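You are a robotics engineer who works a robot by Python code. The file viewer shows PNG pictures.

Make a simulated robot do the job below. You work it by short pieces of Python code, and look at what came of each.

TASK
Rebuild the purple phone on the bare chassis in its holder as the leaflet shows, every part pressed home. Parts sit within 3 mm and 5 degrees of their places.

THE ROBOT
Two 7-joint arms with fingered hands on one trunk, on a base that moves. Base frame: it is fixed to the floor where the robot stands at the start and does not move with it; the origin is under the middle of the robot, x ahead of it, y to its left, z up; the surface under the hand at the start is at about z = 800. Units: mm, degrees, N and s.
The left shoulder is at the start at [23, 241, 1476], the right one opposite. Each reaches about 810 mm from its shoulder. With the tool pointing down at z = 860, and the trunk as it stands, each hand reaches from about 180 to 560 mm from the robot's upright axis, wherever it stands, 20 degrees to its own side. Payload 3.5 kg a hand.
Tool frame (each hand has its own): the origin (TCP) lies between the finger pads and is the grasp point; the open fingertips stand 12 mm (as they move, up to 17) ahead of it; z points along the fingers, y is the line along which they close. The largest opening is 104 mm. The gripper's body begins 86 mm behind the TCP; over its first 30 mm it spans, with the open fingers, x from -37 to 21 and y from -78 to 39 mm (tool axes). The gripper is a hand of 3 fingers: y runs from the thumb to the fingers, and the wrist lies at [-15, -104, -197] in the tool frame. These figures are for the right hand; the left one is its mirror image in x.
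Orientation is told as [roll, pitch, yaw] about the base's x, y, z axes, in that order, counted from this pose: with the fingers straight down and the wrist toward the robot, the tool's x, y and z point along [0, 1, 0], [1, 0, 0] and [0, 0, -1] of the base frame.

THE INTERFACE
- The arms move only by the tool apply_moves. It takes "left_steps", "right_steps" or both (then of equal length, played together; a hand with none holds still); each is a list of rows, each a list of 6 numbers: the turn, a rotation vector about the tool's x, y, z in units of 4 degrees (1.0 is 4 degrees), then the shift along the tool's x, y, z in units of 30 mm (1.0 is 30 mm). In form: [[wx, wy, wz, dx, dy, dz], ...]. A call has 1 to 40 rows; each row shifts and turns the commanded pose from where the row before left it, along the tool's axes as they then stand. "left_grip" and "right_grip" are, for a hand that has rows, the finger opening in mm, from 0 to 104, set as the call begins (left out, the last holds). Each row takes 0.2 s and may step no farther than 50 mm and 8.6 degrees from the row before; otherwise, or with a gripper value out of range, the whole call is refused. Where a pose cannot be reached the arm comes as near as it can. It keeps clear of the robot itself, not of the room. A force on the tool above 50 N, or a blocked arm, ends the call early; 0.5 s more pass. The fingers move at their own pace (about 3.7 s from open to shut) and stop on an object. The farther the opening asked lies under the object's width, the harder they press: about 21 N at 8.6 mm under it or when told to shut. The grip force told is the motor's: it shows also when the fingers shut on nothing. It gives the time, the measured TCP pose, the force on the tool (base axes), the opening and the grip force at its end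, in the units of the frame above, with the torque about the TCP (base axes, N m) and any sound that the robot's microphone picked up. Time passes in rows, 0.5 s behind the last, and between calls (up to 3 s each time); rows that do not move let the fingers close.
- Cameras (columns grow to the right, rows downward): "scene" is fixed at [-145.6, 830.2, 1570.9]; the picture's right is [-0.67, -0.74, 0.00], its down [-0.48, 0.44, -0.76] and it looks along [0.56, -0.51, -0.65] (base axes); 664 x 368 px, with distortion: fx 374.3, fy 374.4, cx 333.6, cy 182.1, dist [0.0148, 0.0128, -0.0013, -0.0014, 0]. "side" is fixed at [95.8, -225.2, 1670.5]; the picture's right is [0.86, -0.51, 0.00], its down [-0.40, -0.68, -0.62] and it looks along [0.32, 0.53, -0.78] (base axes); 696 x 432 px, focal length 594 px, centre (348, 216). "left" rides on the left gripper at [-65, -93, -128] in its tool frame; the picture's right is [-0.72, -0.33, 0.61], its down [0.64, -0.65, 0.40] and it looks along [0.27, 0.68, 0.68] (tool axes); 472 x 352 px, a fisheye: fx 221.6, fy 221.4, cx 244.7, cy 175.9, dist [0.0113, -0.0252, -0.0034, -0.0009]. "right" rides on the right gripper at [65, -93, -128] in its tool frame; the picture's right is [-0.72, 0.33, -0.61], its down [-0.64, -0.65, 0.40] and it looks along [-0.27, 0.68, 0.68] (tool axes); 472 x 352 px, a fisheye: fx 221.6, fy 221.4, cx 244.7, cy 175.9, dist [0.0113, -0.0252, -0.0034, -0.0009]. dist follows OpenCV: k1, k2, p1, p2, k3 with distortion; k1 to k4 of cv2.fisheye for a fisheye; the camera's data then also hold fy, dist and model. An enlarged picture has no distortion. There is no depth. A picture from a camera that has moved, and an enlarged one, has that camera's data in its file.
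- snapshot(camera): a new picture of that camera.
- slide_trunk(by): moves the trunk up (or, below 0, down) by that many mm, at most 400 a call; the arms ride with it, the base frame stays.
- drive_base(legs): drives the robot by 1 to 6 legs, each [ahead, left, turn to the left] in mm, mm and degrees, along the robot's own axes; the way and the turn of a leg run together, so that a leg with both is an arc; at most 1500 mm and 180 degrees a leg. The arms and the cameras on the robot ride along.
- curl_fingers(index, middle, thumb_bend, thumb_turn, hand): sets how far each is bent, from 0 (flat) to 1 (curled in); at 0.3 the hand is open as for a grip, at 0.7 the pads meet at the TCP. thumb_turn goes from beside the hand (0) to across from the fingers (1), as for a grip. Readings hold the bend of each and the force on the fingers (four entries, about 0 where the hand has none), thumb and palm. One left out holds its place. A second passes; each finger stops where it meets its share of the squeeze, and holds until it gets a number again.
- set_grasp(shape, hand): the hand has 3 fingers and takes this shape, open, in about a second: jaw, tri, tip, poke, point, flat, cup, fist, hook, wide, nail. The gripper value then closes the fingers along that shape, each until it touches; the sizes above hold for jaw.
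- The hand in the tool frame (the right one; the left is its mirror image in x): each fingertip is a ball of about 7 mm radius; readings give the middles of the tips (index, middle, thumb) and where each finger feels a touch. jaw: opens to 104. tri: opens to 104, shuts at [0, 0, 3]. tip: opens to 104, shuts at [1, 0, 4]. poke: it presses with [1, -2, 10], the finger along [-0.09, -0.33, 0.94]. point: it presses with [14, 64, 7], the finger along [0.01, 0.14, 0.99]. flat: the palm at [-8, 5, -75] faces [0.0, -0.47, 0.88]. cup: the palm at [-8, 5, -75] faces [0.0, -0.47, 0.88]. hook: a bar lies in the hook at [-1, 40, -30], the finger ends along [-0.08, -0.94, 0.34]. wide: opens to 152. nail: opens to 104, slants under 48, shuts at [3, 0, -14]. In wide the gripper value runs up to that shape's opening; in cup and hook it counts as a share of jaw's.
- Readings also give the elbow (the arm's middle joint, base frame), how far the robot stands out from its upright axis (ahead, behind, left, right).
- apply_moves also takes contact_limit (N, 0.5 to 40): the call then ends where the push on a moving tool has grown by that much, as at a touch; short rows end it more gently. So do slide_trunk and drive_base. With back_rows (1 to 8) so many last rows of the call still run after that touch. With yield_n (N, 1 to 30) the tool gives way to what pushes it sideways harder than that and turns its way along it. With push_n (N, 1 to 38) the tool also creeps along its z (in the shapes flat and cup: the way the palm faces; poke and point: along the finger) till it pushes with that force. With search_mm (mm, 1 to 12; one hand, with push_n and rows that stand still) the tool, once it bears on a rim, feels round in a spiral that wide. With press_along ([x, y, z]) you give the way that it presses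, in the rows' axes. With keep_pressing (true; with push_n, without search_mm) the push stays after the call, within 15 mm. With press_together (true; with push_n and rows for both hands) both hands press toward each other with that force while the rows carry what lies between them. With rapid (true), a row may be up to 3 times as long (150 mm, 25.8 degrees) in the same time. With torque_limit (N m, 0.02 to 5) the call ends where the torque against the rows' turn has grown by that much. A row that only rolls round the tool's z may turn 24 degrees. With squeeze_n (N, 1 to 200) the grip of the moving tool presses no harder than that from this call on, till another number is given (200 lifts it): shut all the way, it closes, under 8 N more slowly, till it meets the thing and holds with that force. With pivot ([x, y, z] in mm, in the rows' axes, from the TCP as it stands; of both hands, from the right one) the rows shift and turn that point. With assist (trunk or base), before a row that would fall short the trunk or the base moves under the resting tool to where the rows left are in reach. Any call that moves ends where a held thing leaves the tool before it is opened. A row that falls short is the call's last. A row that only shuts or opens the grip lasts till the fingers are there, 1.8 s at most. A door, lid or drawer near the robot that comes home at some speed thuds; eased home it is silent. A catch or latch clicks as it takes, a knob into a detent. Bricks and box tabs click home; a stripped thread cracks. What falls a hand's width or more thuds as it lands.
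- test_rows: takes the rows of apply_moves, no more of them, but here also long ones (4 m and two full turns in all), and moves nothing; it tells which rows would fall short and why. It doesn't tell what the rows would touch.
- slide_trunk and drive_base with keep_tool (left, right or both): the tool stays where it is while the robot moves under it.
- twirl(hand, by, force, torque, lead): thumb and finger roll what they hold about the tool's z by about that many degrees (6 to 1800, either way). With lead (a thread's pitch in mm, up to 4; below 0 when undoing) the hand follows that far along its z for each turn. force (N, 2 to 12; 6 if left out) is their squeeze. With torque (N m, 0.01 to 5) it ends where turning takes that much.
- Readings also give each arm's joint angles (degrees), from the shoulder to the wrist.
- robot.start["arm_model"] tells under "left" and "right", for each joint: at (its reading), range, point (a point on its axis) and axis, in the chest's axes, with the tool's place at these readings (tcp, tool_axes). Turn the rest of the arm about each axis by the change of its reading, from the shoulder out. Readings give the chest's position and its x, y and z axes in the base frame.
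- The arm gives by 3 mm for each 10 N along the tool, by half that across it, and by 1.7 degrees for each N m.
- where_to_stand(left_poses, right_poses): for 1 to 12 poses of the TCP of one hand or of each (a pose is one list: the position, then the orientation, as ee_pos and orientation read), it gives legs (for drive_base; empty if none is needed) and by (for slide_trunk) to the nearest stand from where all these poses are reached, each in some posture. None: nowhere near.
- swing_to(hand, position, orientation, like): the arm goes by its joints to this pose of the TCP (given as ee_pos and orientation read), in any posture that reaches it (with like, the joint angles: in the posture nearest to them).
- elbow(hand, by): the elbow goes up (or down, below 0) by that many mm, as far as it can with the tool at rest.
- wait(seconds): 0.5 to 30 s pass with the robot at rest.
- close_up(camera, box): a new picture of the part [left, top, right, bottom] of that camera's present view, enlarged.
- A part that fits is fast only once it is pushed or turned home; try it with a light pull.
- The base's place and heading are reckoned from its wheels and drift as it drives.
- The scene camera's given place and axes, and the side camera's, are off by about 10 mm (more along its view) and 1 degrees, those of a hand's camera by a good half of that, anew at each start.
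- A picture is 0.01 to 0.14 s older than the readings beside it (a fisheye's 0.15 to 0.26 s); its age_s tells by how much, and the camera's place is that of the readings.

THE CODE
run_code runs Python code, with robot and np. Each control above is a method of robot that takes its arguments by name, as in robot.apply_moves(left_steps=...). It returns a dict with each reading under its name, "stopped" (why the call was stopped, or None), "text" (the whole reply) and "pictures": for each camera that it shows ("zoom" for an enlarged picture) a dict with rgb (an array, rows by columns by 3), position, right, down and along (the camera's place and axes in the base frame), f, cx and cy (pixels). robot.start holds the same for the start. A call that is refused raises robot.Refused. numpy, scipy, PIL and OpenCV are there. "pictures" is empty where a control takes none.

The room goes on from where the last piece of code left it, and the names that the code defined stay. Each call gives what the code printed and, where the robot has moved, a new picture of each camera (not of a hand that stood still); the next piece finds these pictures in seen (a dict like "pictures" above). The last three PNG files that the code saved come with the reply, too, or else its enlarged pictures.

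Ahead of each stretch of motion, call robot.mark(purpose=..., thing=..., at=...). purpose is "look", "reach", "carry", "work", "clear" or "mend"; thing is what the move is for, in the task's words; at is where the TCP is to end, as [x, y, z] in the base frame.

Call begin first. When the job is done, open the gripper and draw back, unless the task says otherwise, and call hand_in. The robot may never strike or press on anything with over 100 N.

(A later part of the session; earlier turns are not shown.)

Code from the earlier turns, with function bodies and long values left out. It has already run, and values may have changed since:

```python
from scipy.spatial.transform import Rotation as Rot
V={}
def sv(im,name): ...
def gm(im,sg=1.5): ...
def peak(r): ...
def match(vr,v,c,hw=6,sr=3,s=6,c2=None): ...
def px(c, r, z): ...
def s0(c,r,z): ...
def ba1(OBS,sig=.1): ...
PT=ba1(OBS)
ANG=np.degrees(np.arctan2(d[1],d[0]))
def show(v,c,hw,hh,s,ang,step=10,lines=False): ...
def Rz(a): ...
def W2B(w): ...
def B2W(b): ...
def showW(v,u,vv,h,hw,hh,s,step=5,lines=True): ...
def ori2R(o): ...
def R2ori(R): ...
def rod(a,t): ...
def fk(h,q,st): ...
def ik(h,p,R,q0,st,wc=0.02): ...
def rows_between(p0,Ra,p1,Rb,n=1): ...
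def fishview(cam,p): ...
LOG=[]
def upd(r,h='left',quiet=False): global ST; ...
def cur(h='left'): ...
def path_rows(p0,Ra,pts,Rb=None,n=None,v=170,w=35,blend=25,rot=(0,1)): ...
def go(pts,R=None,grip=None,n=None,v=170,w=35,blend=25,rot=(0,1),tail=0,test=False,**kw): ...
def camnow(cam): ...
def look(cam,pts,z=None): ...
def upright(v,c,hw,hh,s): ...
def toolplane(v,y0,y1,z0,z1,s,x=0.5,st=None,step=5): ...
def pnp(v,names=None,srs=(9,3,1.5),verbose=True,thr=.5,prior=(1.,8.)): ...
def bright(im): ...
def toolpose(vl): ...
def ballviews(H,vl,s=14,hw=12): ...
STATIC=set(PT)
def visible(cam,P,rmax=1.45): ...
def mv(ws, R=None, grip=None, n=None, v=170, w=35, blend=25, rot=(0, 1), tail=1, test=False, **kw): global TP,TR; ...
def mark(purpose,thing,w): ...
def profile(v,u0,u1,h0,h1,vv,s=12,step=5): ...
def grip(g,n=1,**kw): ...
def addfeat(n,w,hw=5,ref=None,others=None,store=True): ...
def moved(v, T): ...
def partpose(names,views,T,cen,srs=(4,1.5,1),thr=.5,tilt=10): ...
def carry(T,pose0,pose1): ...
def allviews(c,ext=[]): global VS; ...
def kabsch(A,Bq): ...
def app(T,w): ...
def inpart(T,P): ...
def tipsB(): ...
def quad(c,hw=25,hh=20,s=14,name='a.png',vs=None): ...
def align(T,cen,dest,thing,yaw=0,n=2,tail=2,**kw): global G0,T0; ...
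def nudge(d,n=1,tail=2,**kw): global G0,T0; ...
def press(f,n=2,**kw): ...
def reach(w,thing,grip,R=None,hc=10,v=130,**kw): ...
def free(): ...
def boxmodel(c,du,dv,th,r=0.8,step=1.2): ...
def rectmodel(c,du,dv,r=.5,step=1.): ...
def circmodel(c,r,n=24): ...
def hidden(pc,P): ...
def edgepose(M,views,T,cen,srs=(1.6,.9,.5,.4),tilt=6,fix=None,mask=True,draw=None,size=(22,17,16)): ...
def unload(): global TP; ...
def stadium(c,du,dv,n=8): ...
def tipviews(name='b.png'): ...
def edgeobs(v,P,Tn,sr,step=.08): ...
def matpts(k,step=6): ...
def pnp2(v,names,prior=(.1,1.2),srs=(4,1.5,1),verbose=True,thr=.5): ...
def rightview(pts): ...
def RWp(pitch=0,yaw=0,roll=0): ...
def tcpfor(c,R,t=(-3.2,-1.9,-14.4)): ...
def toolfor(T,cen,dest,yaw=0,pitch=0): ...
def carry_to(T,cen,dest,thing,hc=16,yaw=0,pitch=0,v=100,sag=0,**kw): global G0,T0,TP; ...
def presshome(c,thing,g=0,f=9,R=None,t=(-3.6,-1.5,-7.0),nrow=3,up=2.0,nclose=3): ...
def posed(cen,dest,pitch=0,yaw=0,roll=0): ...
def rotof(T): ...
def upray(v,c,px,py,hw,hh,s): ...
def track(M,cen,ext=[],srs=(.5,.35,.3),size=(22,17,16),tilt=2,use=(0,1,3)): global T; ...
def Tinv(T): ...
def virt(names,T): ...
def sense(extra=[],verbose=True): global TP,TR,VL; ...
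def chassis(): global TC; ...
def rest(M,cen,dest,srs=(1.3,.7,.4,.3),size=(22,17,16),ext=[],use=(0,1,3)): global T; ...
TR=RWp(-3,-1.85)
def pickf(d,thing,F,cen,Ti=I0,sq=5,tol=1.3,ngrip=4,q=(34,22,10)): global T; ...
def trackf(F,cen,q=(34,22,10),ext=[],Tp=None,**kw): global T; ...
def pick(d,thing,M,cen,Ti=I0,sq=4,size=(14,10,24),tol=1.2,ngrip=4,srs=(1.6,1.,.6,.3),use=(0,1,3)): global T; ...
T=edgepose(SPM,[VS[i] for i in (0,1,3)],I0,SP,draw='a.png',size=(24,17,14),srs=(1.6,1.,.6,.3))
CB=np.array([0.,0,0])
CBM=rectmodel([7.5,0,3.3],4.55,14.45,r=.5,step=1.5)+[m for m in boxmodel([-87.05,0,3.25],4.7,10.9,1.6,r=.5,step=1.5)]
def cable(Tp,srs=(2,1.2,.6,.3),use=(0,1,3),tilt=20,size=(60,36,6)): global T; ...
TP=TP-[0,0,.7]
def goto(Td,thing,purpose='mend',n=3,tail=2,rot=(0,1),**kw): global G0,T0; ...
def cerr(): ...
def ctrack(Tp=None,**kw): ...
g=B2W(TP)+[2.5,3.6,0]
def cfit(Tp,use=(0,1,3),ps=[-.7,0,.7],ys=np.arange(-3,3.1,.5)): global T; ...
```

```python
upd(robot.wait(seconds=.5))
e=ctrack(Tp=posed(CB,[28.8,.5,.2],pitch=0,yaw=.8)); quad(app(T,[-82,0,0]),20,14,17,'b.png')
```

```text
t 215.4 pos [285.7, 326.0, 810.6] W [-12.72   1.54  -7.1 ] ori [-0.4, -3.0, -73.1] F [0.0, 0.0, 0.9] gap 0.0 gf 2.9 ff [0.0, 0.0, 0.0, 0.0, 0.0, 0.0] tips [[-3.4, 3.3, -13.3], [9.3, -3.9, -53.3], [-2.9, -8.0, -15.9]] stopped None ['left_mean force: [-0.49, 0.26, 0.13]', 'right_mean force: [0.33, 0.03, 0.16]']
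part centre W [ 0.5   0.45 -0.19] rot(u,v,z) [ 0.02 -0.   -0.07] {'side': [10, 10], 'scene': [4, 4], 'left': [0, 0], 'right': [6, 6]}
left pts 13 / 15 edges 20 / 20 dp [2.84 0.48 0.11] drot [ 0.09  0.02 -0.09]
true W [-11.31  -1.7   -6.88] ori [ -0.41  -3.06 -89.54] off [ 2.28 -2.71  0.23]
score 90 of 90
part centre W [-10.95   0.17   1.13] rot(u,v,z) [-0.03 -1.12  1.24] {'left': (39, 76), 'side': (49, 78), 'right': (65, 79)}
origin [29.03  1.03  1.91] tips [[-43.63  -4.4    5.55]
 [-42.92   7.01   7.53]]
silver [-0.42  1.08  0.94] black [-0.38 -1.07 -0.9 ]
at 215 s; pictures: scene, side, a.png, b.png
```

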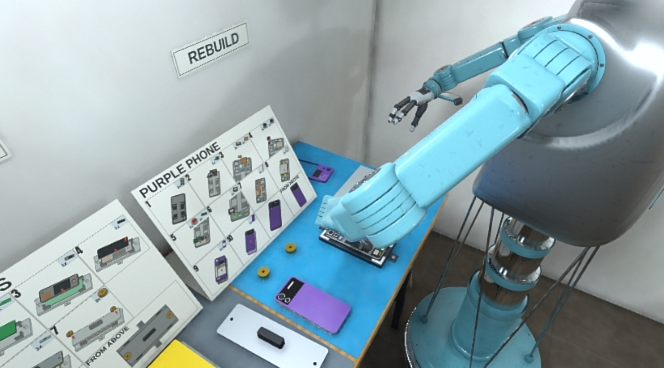

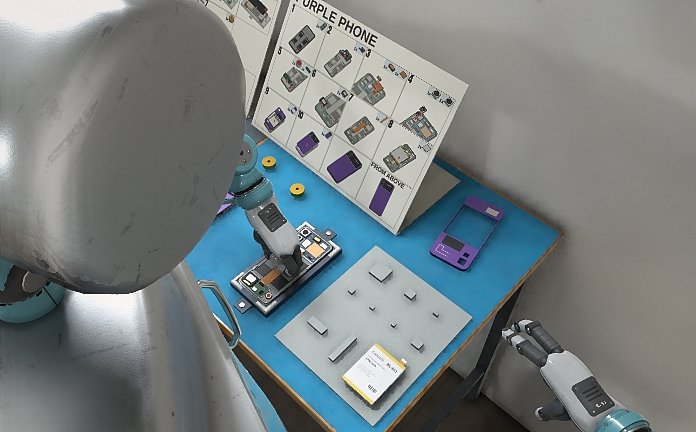

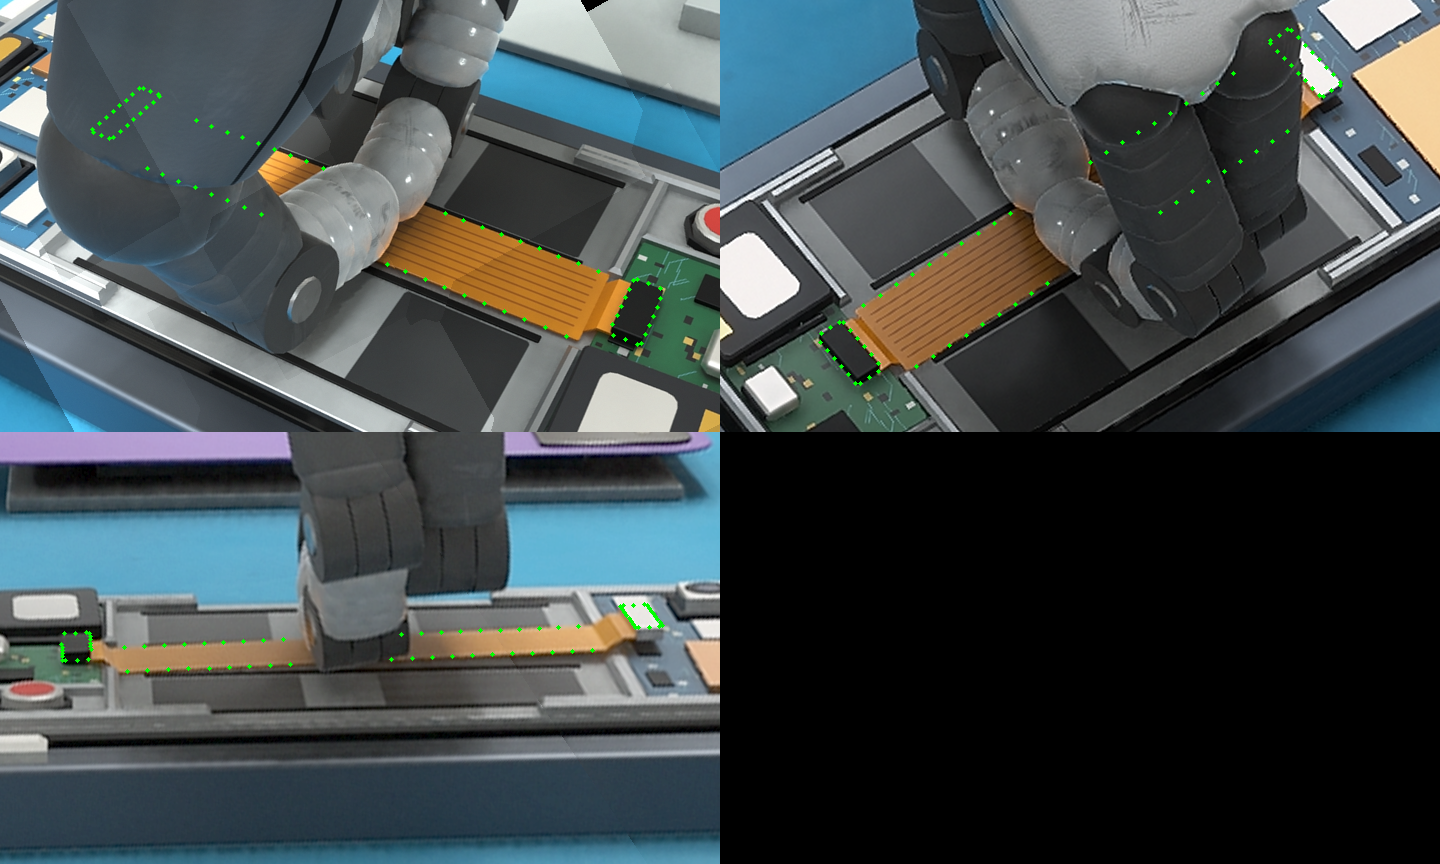

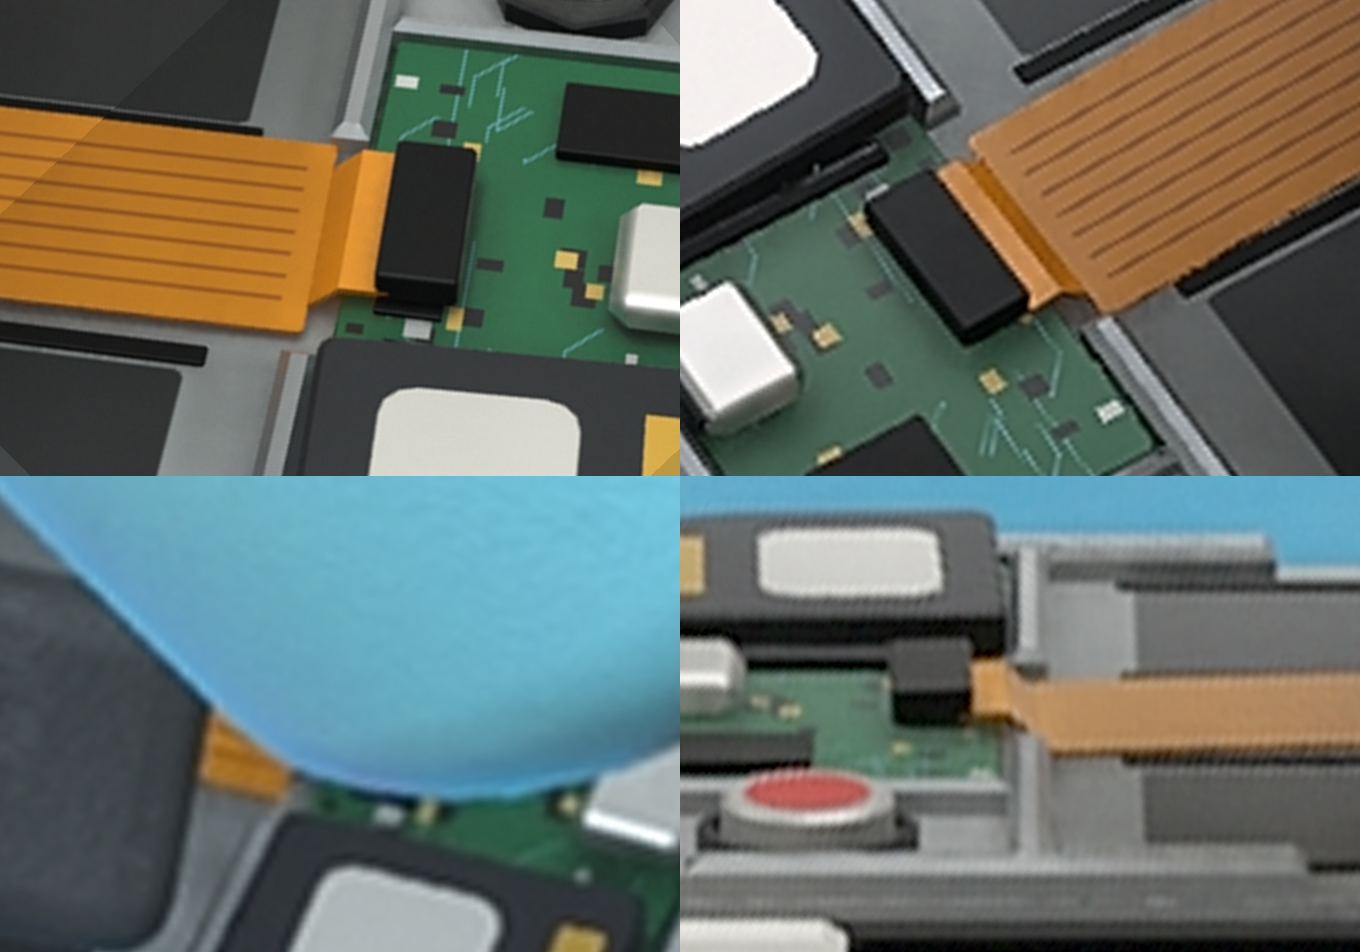

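```python
g=B2W(TP)+[.5,0,0]; mark('work','flex cable',g-[0,0,1.5])
mv([g],Rz(-1.3)@TR,n=1,tail=3,push_n=9)
e=ctrack(Tp=posed(CB,[29.3,.3,.1],pitch=0,yaw=.5)); quad(app(T,[-82,0,0]),20,14,17,'b.png')
```

```text
t 216.3 pos [286.9, 324.3, 809.6] W [-12.06  -0.43  -8.1 ] ori [-0.3, -3.2, -74.6] F [-0.9, 0.2, 10.3] gap 0.0 gf 3.0 ff [9.0, 0.0, 0.1, 0.1, 0.1, 0.2] tips [[-3.4, 3.3, -13.3], [9.3, -3.9, -53.3], [-3.0, -7.6, -16.1]] stopped None ['left_mean force: [-1.84, -0.93, 8.05]', 'left_touch: [[-6.2, 3.8, -10.2], -, -]', 'right_mean force: [-0.05, -0.21, 0.18]', "left joints allow a turn about the tool's z of: [200.0, -30.0]", 'heard: snap']
part centre W [ 0.5   0.22 -0.22] rot(u,v,z) [ 0.02 -0.   -0.07] {'side': [9, 9], 'scene': [5, 5], 'left': [0, 0], 'right': [7, 7]}
left pts 13 / 15 edges 20 / 20 dp [2.58 0.71 0.21] drot [ 0.08 -0.17 -0.13]
true W [-10.77  -2.51  -8.56] ori [ -0.37  -3.17 -91.07] off [ 1.82 -1.62 -0.45]
score 90 of 90
part centre W [-10.7   -0.37   0.04] rot(u,v,z) [ 0.47 -0.19  0.55] {'left': (29, 76), 'side': (53, 77), 'right': (75, 79)}
origin [29.29  0.01  0.17] tips [[-43.46  -4.56   4.94]
 [-42.72   6.48   7.03]]
silver [-0.16  0.2  -0.89] black [-0.15 -0.81 -1.2 ]
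at 216 s; pictures: scene, side, a.png, b.png
```

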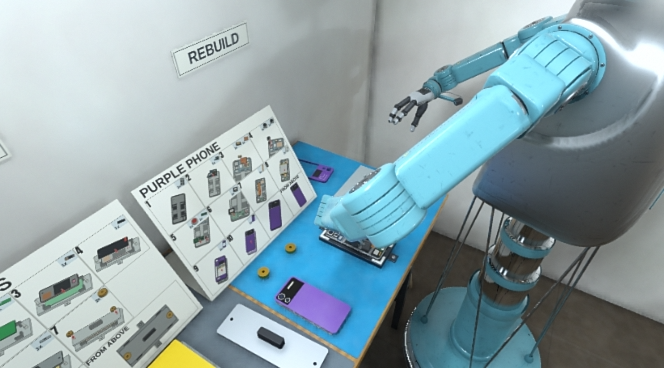

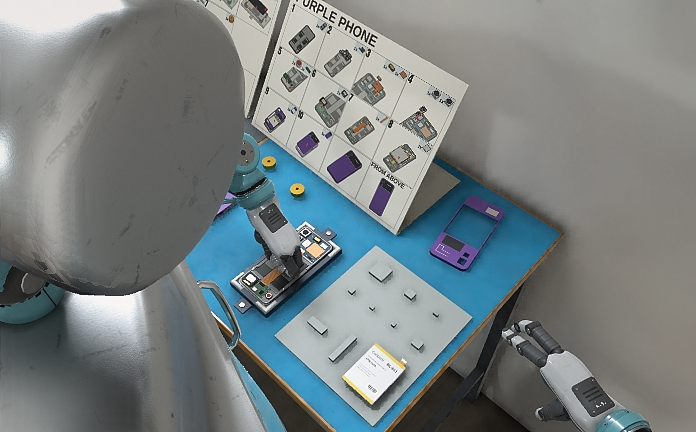

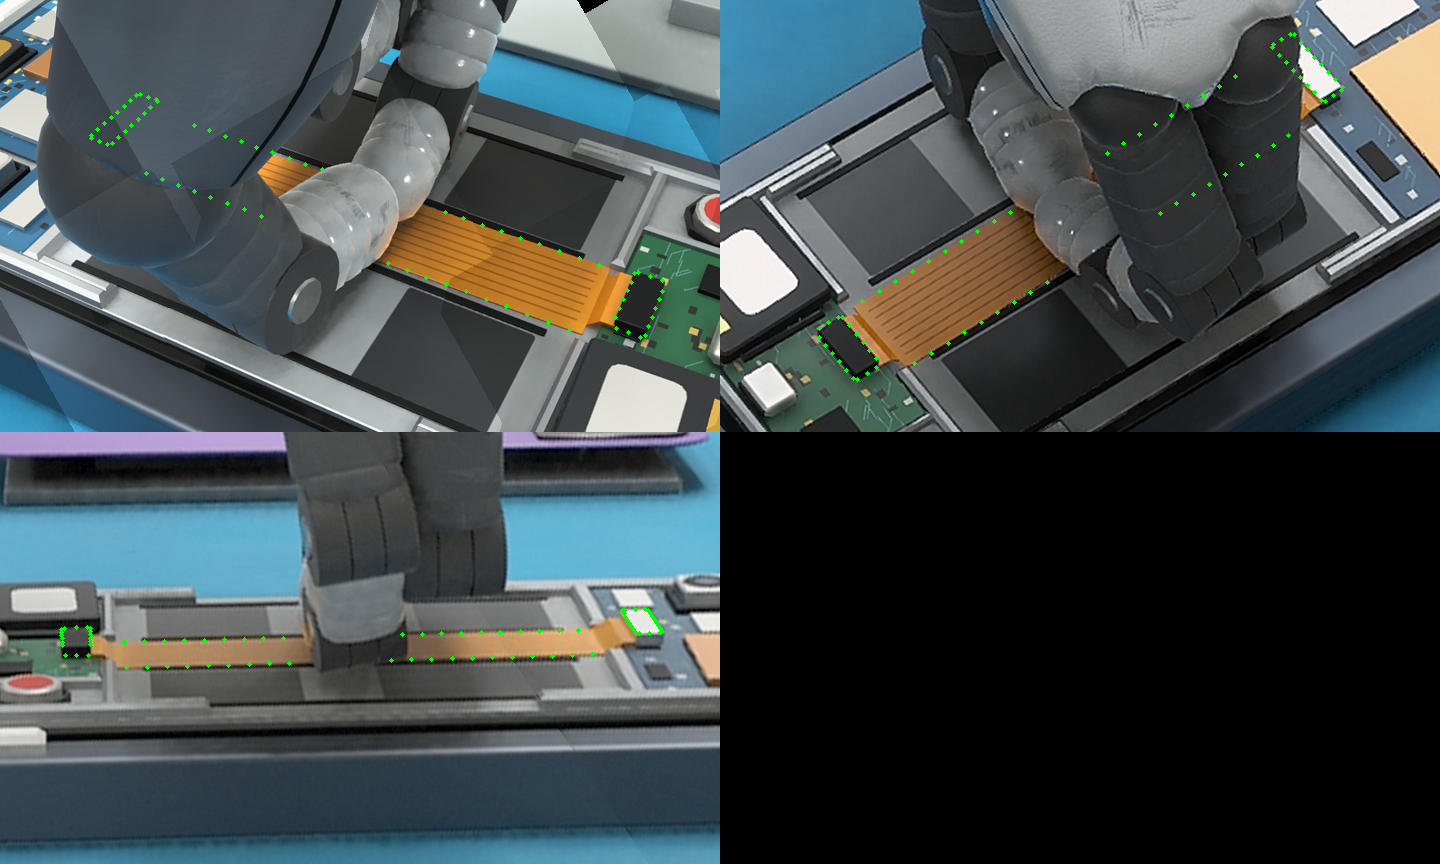

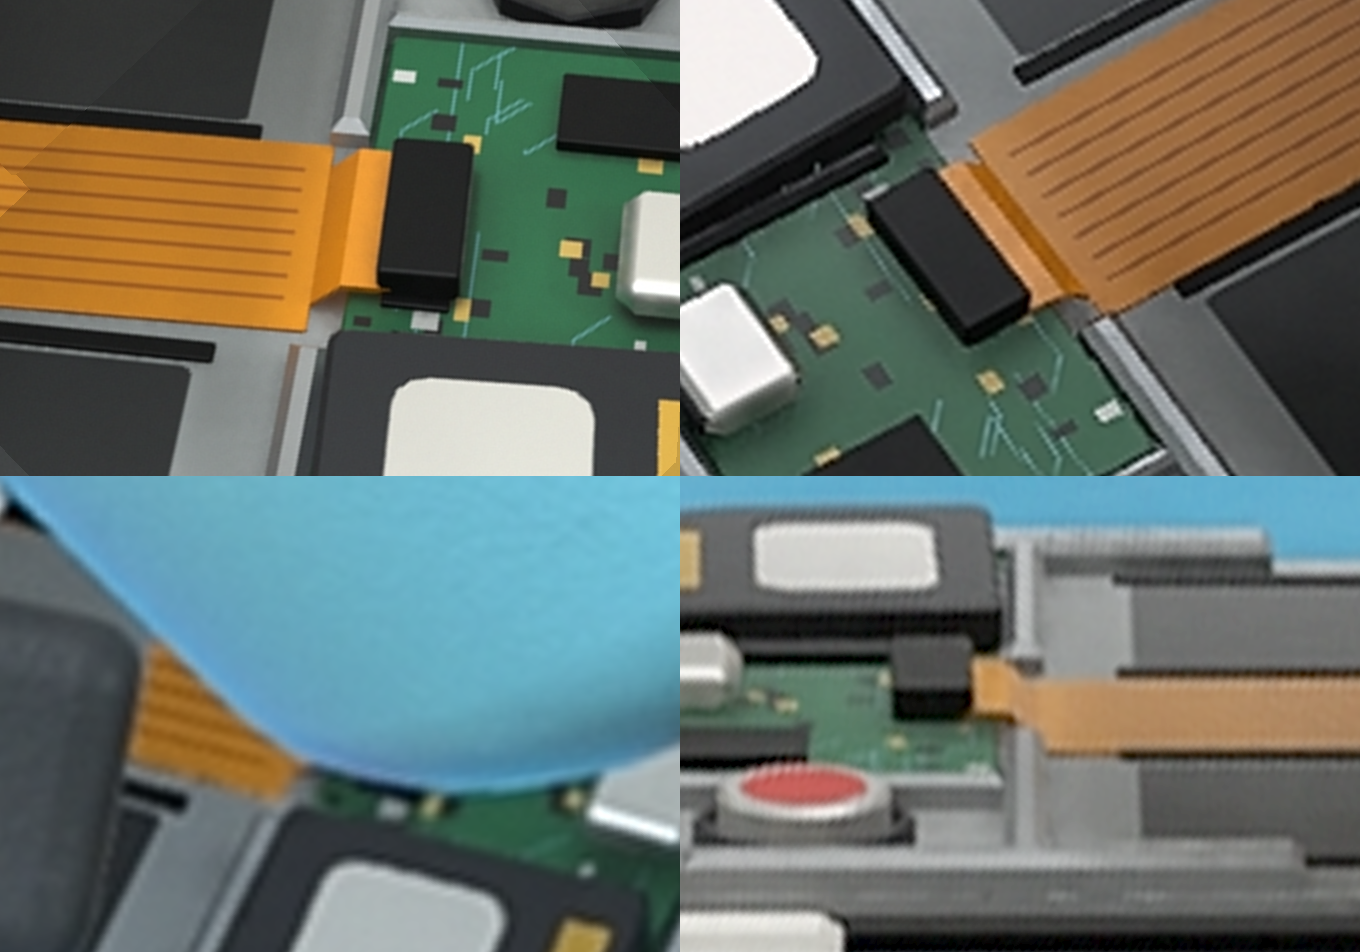

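```python
for l in LOG:
    if 'time_s' in l and l['time_s']<33: print(l['time_s'],l['left_shape'],B2W(l['left_ee_pos']),l['left_orientation'],l['left_finger_gap'],l['left_grip_force'],l['left_fingertips'],l.get('left_touch'))
BA=[-44.4,-242.75,-1.95]
P=[W2B([u,v,-2]) for u in(-78,-45,-10,5) for v in(-218,-243,-268)]
vs=[look('side',P),look('scene',P),rightview(P)]
sv(showW(vs[0],-38,BA[1],BA[2],38,52,11,5),'a.png')
sv(np.vstack([bright(upright(vs[2],W2B(BA),60,26,11)),upright(vs[1],W2B(BA),60,36,11)]),'b.png')
```

```text
0.9 nail [-28.33  41.89 307.1 ] [0.1, 0.0, 0.0] 103.3 0.0 [[-0.6, 57.9, 3.2], [8.8, -3.6, -41.3], [-0.5, -58.5, 1.5]] None
4.8 nail [ 105.31 -122.2   195.2 ] [-0.1, 0.0, 16.5] 51.9 0.0 [[0.6, 33.3, -11.4], [9.0, -3.8, -46.9], [0.4, -33.8, -12.0]] None
7.2 nail [ 105.29 -122.61   45.9 ] [-0.2, -0.1, 16.5] 51.9 0.1 [[0.6, 33.3, -11.4], [9.0, -3.8, -46.9], [0.4, -33.8, -12.0]] None
9.0 nail [ 104.66 -118.77   -2.5 ] [0.3, 0.1, 16.5] 43.8 0.0 [[-1.3, 29.2, -13.6], [9.0, -3.8, -46.9], [-1.4, -30.0, -15.0]] None
10.2 nail [ 105.64 -117.6   -14.5 ] [0.3, 0.1, 16.5] 43.8 0.1 [[-1.3, 29.2, -13.6], [9.0, -3.8, -46.9], [-1.4, -30.0, -15.0]] None
11.6 nail [ 105.14 -119.64  -15.  ] [0.3, 0.1, 16.5] 40.3 5.1 [[-1.6, 27.1, -14.1], [8.5, -3.6, -53.3], [0.0, -28.5, -15.5]] [[0.6, 22.9, -8.6], None, [-3.0, -22.4, -9.2]]
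13.0 nail [ 83.94 -66.56  16.8 ] [0.2, 0.0, 16.5] 26.5 0.1 [[-2.4, 18.9, -13.9], [9.0, -4.3, -48.8], [-2.1, -22.0, -14.6]] None
14.4 nail [ 84.03 -66.59  16.8 ] [0.3, 0.1, 16.5] 0.0 1.5 [[-4.5, 4.7, -12.7], [8.6, -3.7, -46.8], [-2.1, -9.0, -15.4]] None
15.3 jaw [ 84.   -66.68  16.7 ] [0.3, 0.1, 16.5] 92.4 0.0 [[-5.9, 55.1, 4.3], [11.8, 50.5, 5.2], [-1.0, -56.9, 2.3]] None
17.6 jaw [ 112.3  -101.22   23.3 ] [-12.6, 0.8, 20.1] 53.3 0.2 [[-5.6, 33.8, 3.2], [11.3, 33.5, 4.0], [0.4, -34.1, 3.0]] None
19.3 jaw [ 110.87 -106.01   -0.9 ] [-6.6, -0.1, 20.3] 53.4 0.1 [[-5.6, 33.8, 3.2], [11.3, 33.5, 4.0], [0.0, -35.2, 3.0]] [None, [15.4, 32.9, 11.7], None]
20.1 jaw [ 111.56 -106.85   -1.2 ] [-4.1, 0.1, 20.7] 54.0 0.1 [[-5.6, 33.8, 3.2], [11.7, 35.3, 3.7], [0.0, -35.2, 3.0]] [None, [16.5, 32.9, 12.0], None]
21.8 jaw [ 110.46 -107.04    0.6 ] [-4.4, 0.2, 20.5] 39.6 5.1 [[-5.9, 27.0, 4.3], [10.4, 25.8, 3.8], [0.2, -29.0, 2.9]] [[-6.5, 22.4, 5.8], [11.3, 22.6, 8.2], [-0.2, -23.1, 5.6]]
23.3 jaw [ 109.58 -109.28    5.1 ] [8.4, -0.5, 17.5] 30.9 4.9 [[-6.4, 20.5, 3.8], [12.3, 21.7, 3.9], [0.1, -22.3, 2.8]] [[-7.4, 21.5, 11.0], None, [0.0, -24.3, 10.7]]
25.6 jaw [ 107.28 -125.4     4.7 ] [8.4, -0.6, 17.6] 34.3 5.4 [[-5.9, 23.3, 4.5], [11.5, 23.7, 3.3], [0.0, -23.3, 2.8]] [[-6.8, 22.7, 9.4], None, [-0.8, -24.3, 10.6]]
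26.7 jaw [ 104.64 -118.87   12.5 ] [0.2, 0.1, 16.4] 29.0 0.1 [[-5.6, 21.8, 3.6], [10.3, 22.0, 4.7], [-0.4, -23.3, 2.9]] None
27.6 nail [ 104.66 -118.77   12.5 ] [0.2, 0.0, 16.4] 92.4 0.0 [[0.3, 56.1, 3.4], [7.9, -4.0, -44.8], [-1.6, -57.1, 2.4]] None
31.8 nail [ 105.76 -112.31   -2.3 ] [0.2, 0.0, 16.4] 47.6 0.2 [[-0.5, 30.4, -14.1], [8.5, -4.4, -47.4], [-0.9, -31.8, -14.6]] None
at 216 s; pictures: a.png, b.png
```

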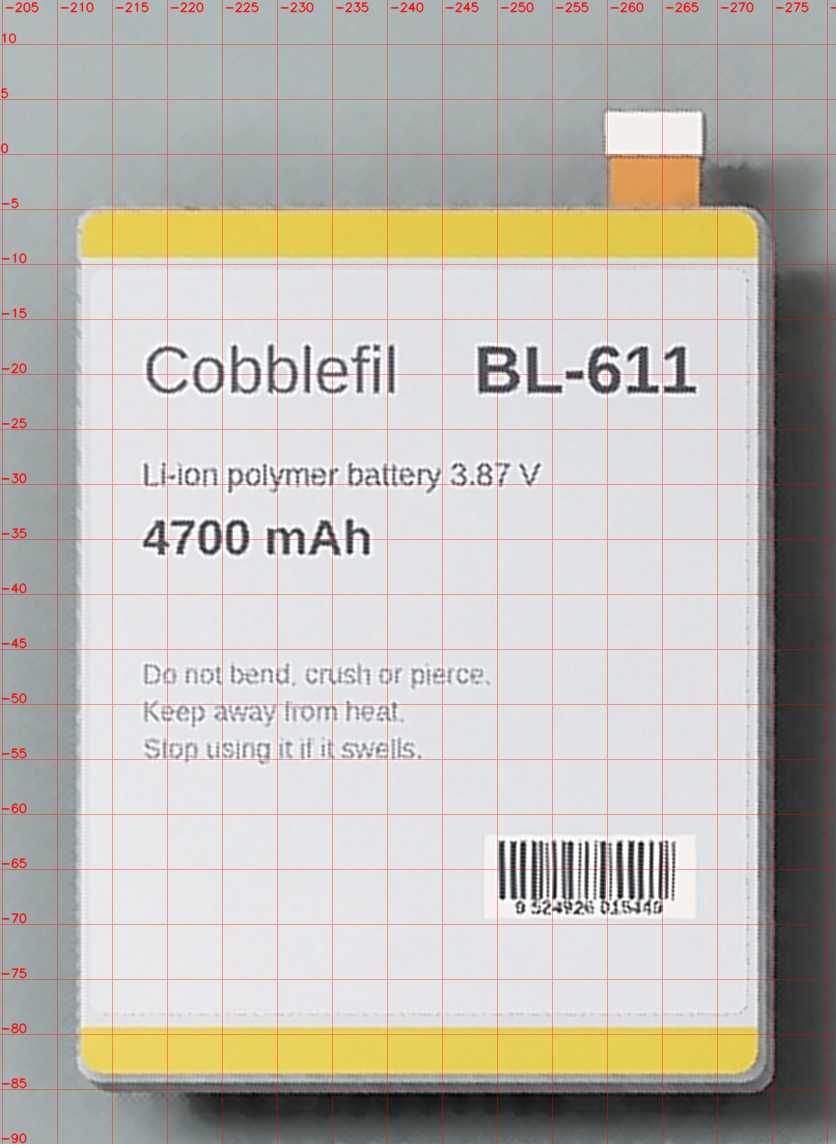

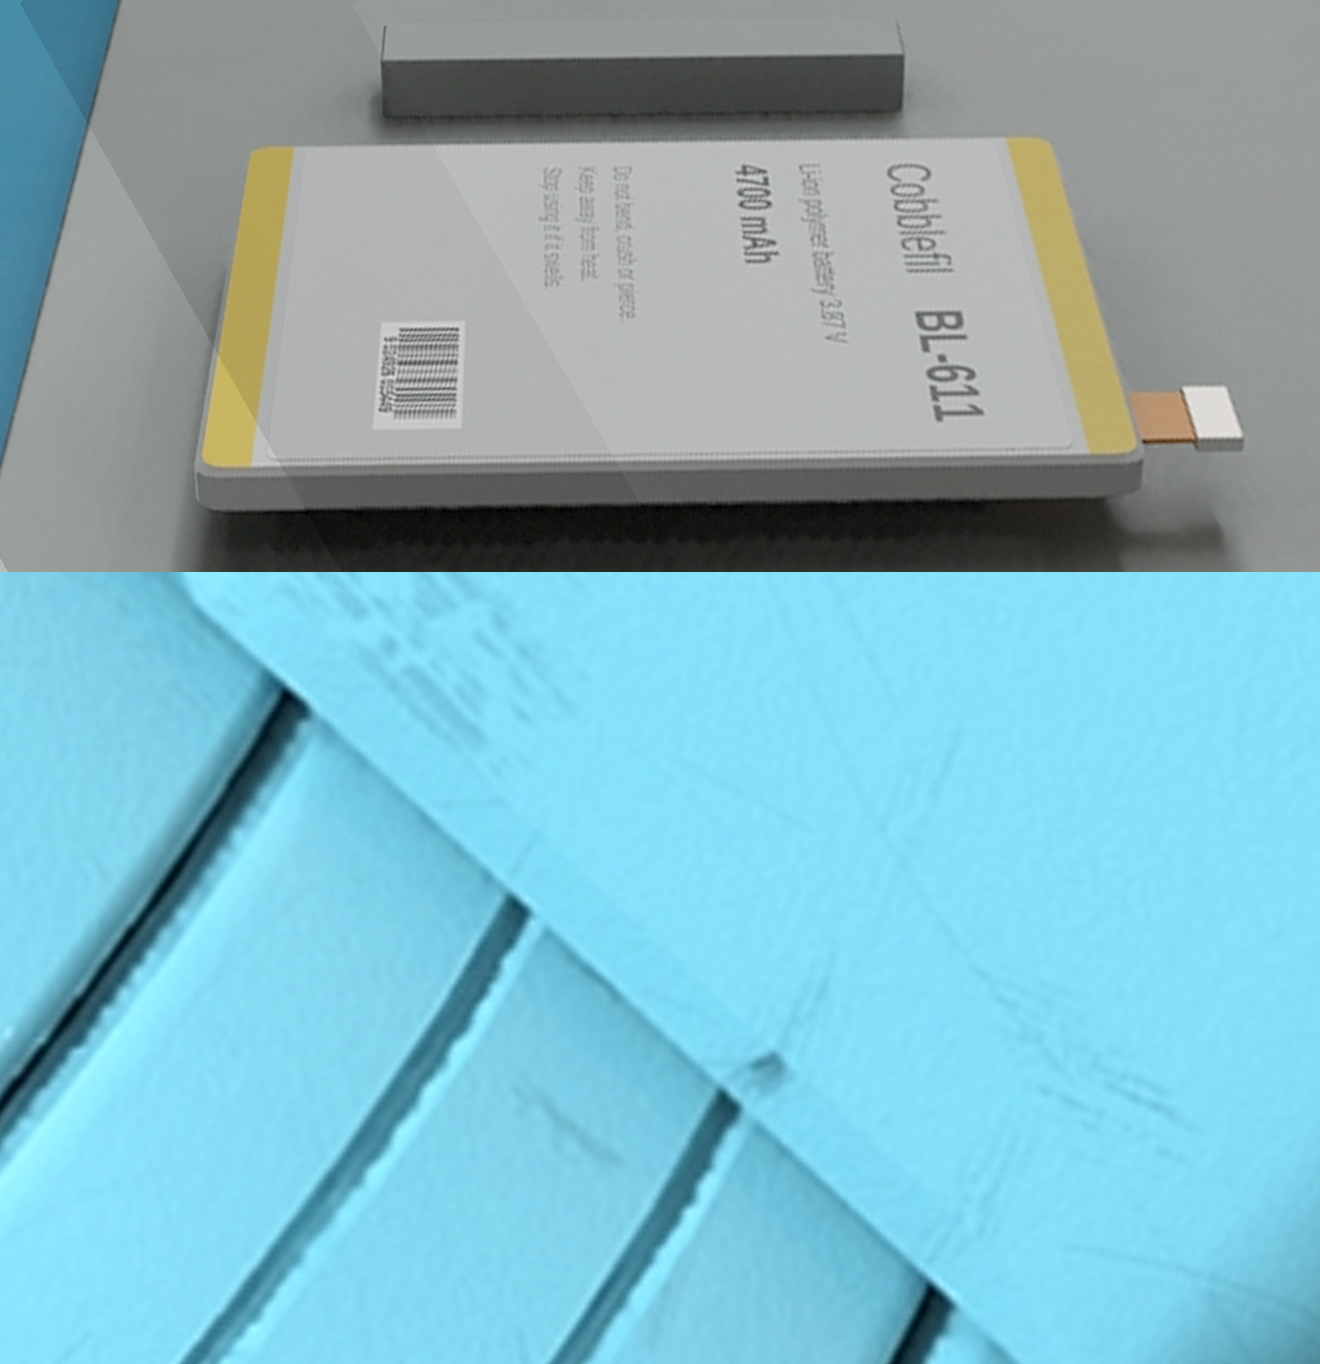

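```python
from PIL import Image
for c in ['side','scene']:
    r=robot.snapshot(camera=c); im=r['pictures'][c]['rgb']; Image.fromarray(im).resize((im.shape[1]*2,im.shape[0]*2),Image.LANCZOS).save(c+'.png')
print(sorted(STATIC)); print(list(V.keys())); print({k:B2W(PT[k]).round(1).tolist() for k in PT if not k.startswith('x')})
```

```text
['b1', 'b2', 'b3', 'b4', 'fg', 'fl', 'fr1', 'fr2', 'fr3', 'h0', 'h1', 'h10', 'h3', 'h4', 'h5', 'h6', 'h8', 'lens', 'lens2', 'm1', 'm2', 'm3', 'm4', 'nut', 'nut2', 's1', 's2']
['side0', 'scene0', 'left0', 'right0', 'left1', 'right1', 'left2', 'right2']
{'b1': [-19.6, -228.8, -2.0], 'b2': [-19.7, -257.6, -1.9], 'b3': [-34.4, -228.2, -2.0], 'b4': [-65.2, -257.9, -2.0], 'c1': [0.5, 28.3, 0.0], 'c2': [0.2, 9.4, 0.0], 'c3': [-8.9, -9.9, 0.0], 'c4': [-9.0, -28.9, -0.0], 'c5': [-21.6, -10.6, -0.0], 'c6': [-21.9, -29.3, -0.0], 'c7': [-25.1, 28.3, 0.0], 'c8': [-25.5, 9.4, 0.0], 'cam': [41.9, -116.1, -1.7], 'cam2': [42.6, -162.3, -1.6], 'cu': [104.5, -192.4, -6.1], 'ear': [105.2, -246.9, -3.4], 'fg': [349.4, -189.9, -9.9], 'fl': [67.4, 205.0, -4.1], 'fr1': [216.7, -173.3, -9.9], 'fr2': [249.6, -160.9, -9.9], 'fr3': [235.4, -195.4, -10.0], 'g1': [-42.9, -103.5, -5.2], 'g2': [-36.4, -127.4, -5.1], 'g3': [-47.7, -138.8, -5.0], 'lens': [66.9, 239.9, -4.1], 'lens2': [50.6, 239.5, -4.1], 'm1': [143.3, -80.5, -13.7], 'm2': [142.8, -294.9, -13.7], 'm3': [-102.6, -294.5, -14.0], 'm4': [-103.3, -82.5, -13.7], 'mb1': [89.4, -95.8, -4.6], 'mb2': [104.3, -113.6, -4.3], 'mb3': [103.4, -138.0, -4.0], 'mb4': [121.8, -140.0, -4.5], 'mb5': [87.3, -119.3, -5.0], 'mb6': [86.7, -140.3, -5.0], 'nut': [133.3, 114.1, -2.1], 'nut2': [145.7, 208.4, -2.1], 'oct': [-65.2, -26.9, 0.2], 'red': [42.0, -209.2, -3.1], 's1': [103.5, 0.0, -10.7], 's2': [-103.5, 0.0, -10.7], 'spk':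 [43.5, -259.4, -2.9], 'sq1': [68.2, 22.5, 0.5], 'sq2': [51.3, 22.8, 0.5], 'mb7': [119.8, -110.2, -5.2], 'mb8': [92.8, -111.2, -5.2], 'mb9': [87.7, -147.2, -5.1], 'mb10': [122.9, -122.1, -5.2], 'mb11': [122.5, -147.3, -4.4], 'h0': [84.7, 40.8, -1.3], 'h1': [84.7, -40.3, -1.4], 'h2': [-84.6, 40.7, -1.2], 'h3': [-84.6, -40.3, -1.5], 'h4': [85.8, -18.2, -1.5], 'h5': [-84.5, -18.2, -1.6], 'h6': [63.6, -41.3, -1.3], 'h7': [-62.5, -41.2, -1.6], 'h8': [85.7, 18.8, -1.4], 'h9': [-84.6, 18.7, -1.2], 'h10': [63.7, 41.9, -1.5], 'd0': [23.0, 9.0, -0.1], 'd1': [23.0, -10.0, -0.0], 'd2': [23.0, -28.9, -0.1], 'd3': [23.0, 29.0, -0.1], 'd4': [-46.0, 9.0, 0.0], 'd5': [-46.0, -10.0, -0.0], 'd6': [-45.9, -28.9, -0.2], 'd7': [-46.0, 29.0, 0.0], 'sb0': [-43.6, -103.6, -5.3], 'sb1': [-37.4, -103.1, -5.3], 'sb2': [-45.6, -110.1, -5.3], 'sb3': [-48.6, -99.6, -5.3], 'sb4': [-37.4, -138.1, -5.3], 'sb5': [-50.4, -112.6, -5.3], 'sb6': [-42.6, -129.1, -5.3]}
at 216 s; pictures: side.png, scene.png
```

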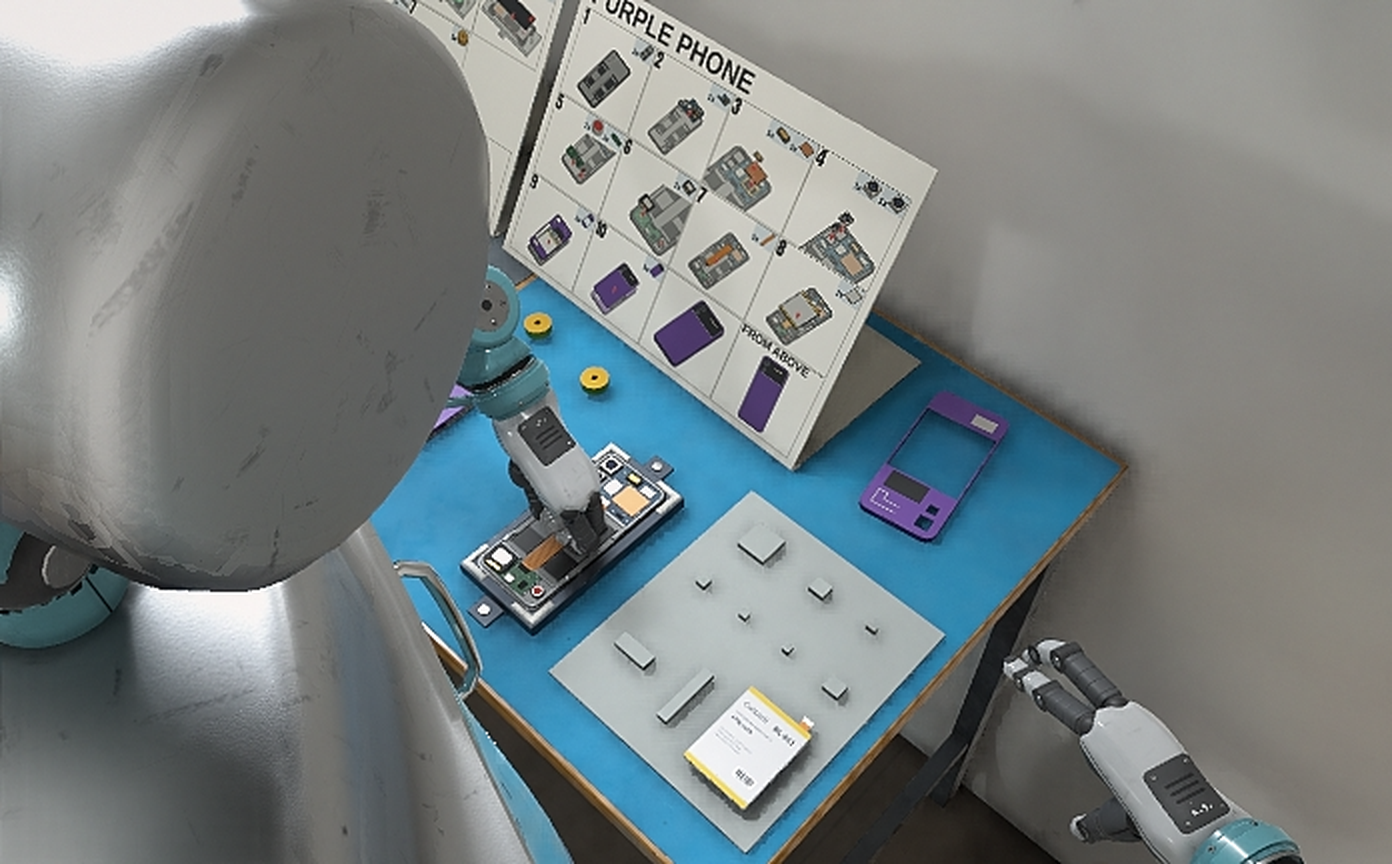

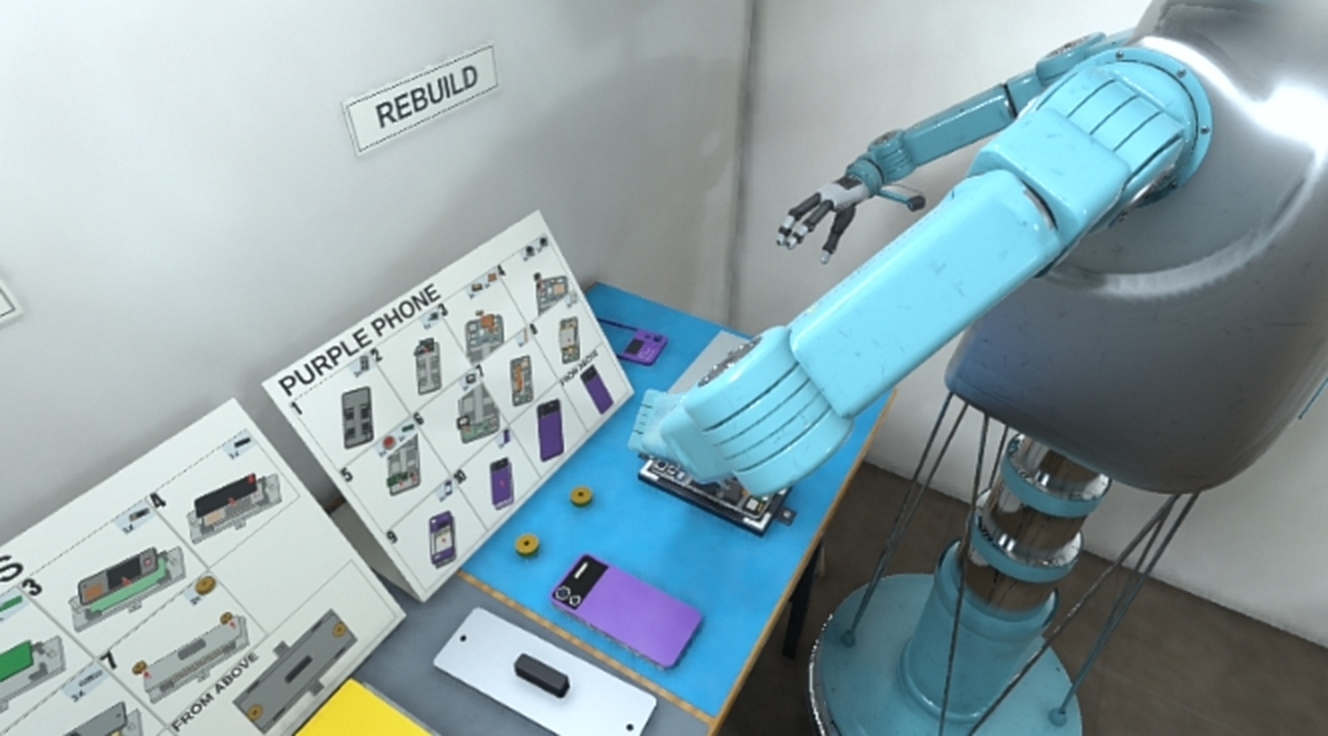

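```python
ims=[]
for b in ([368,125,448,185],[240,85,320,145],[280,112,360,172]):
    r=robot.close_up(camera='side',box=b); ims.append(r['pictures']['zoom']['rgb'])
print([i.shape for i in ims]); sv(np.hstack(ims),'a.png')
a=showW(V['side0'],0,0,0,45,90,7,10); b=showW(V['side0'],-44,-243,-2,45,90,7,10)
sv(np.hstack([a,b]),'b.png')
```

```text
[(432, 696, 3), (432, 696, 3), (432, 696, 3)]
at 216 s; pictures: b.png
```

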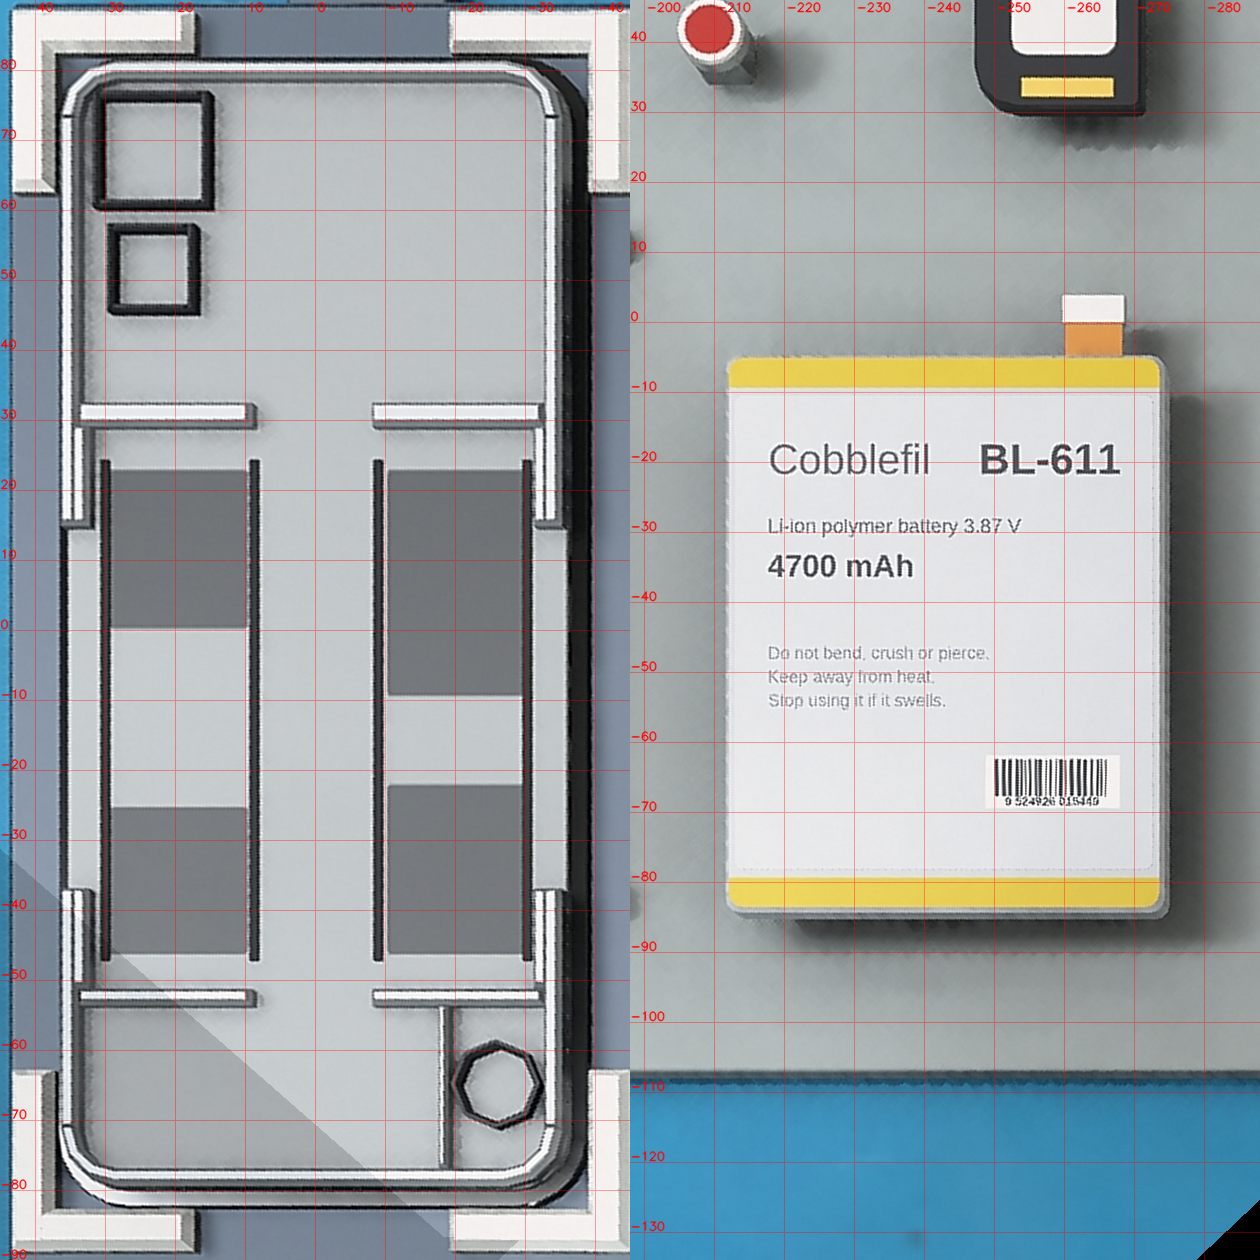

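View a.png

```text
The path a.png is not an absolute path, it should start with `/`. Maybe you meant /a.png?
```

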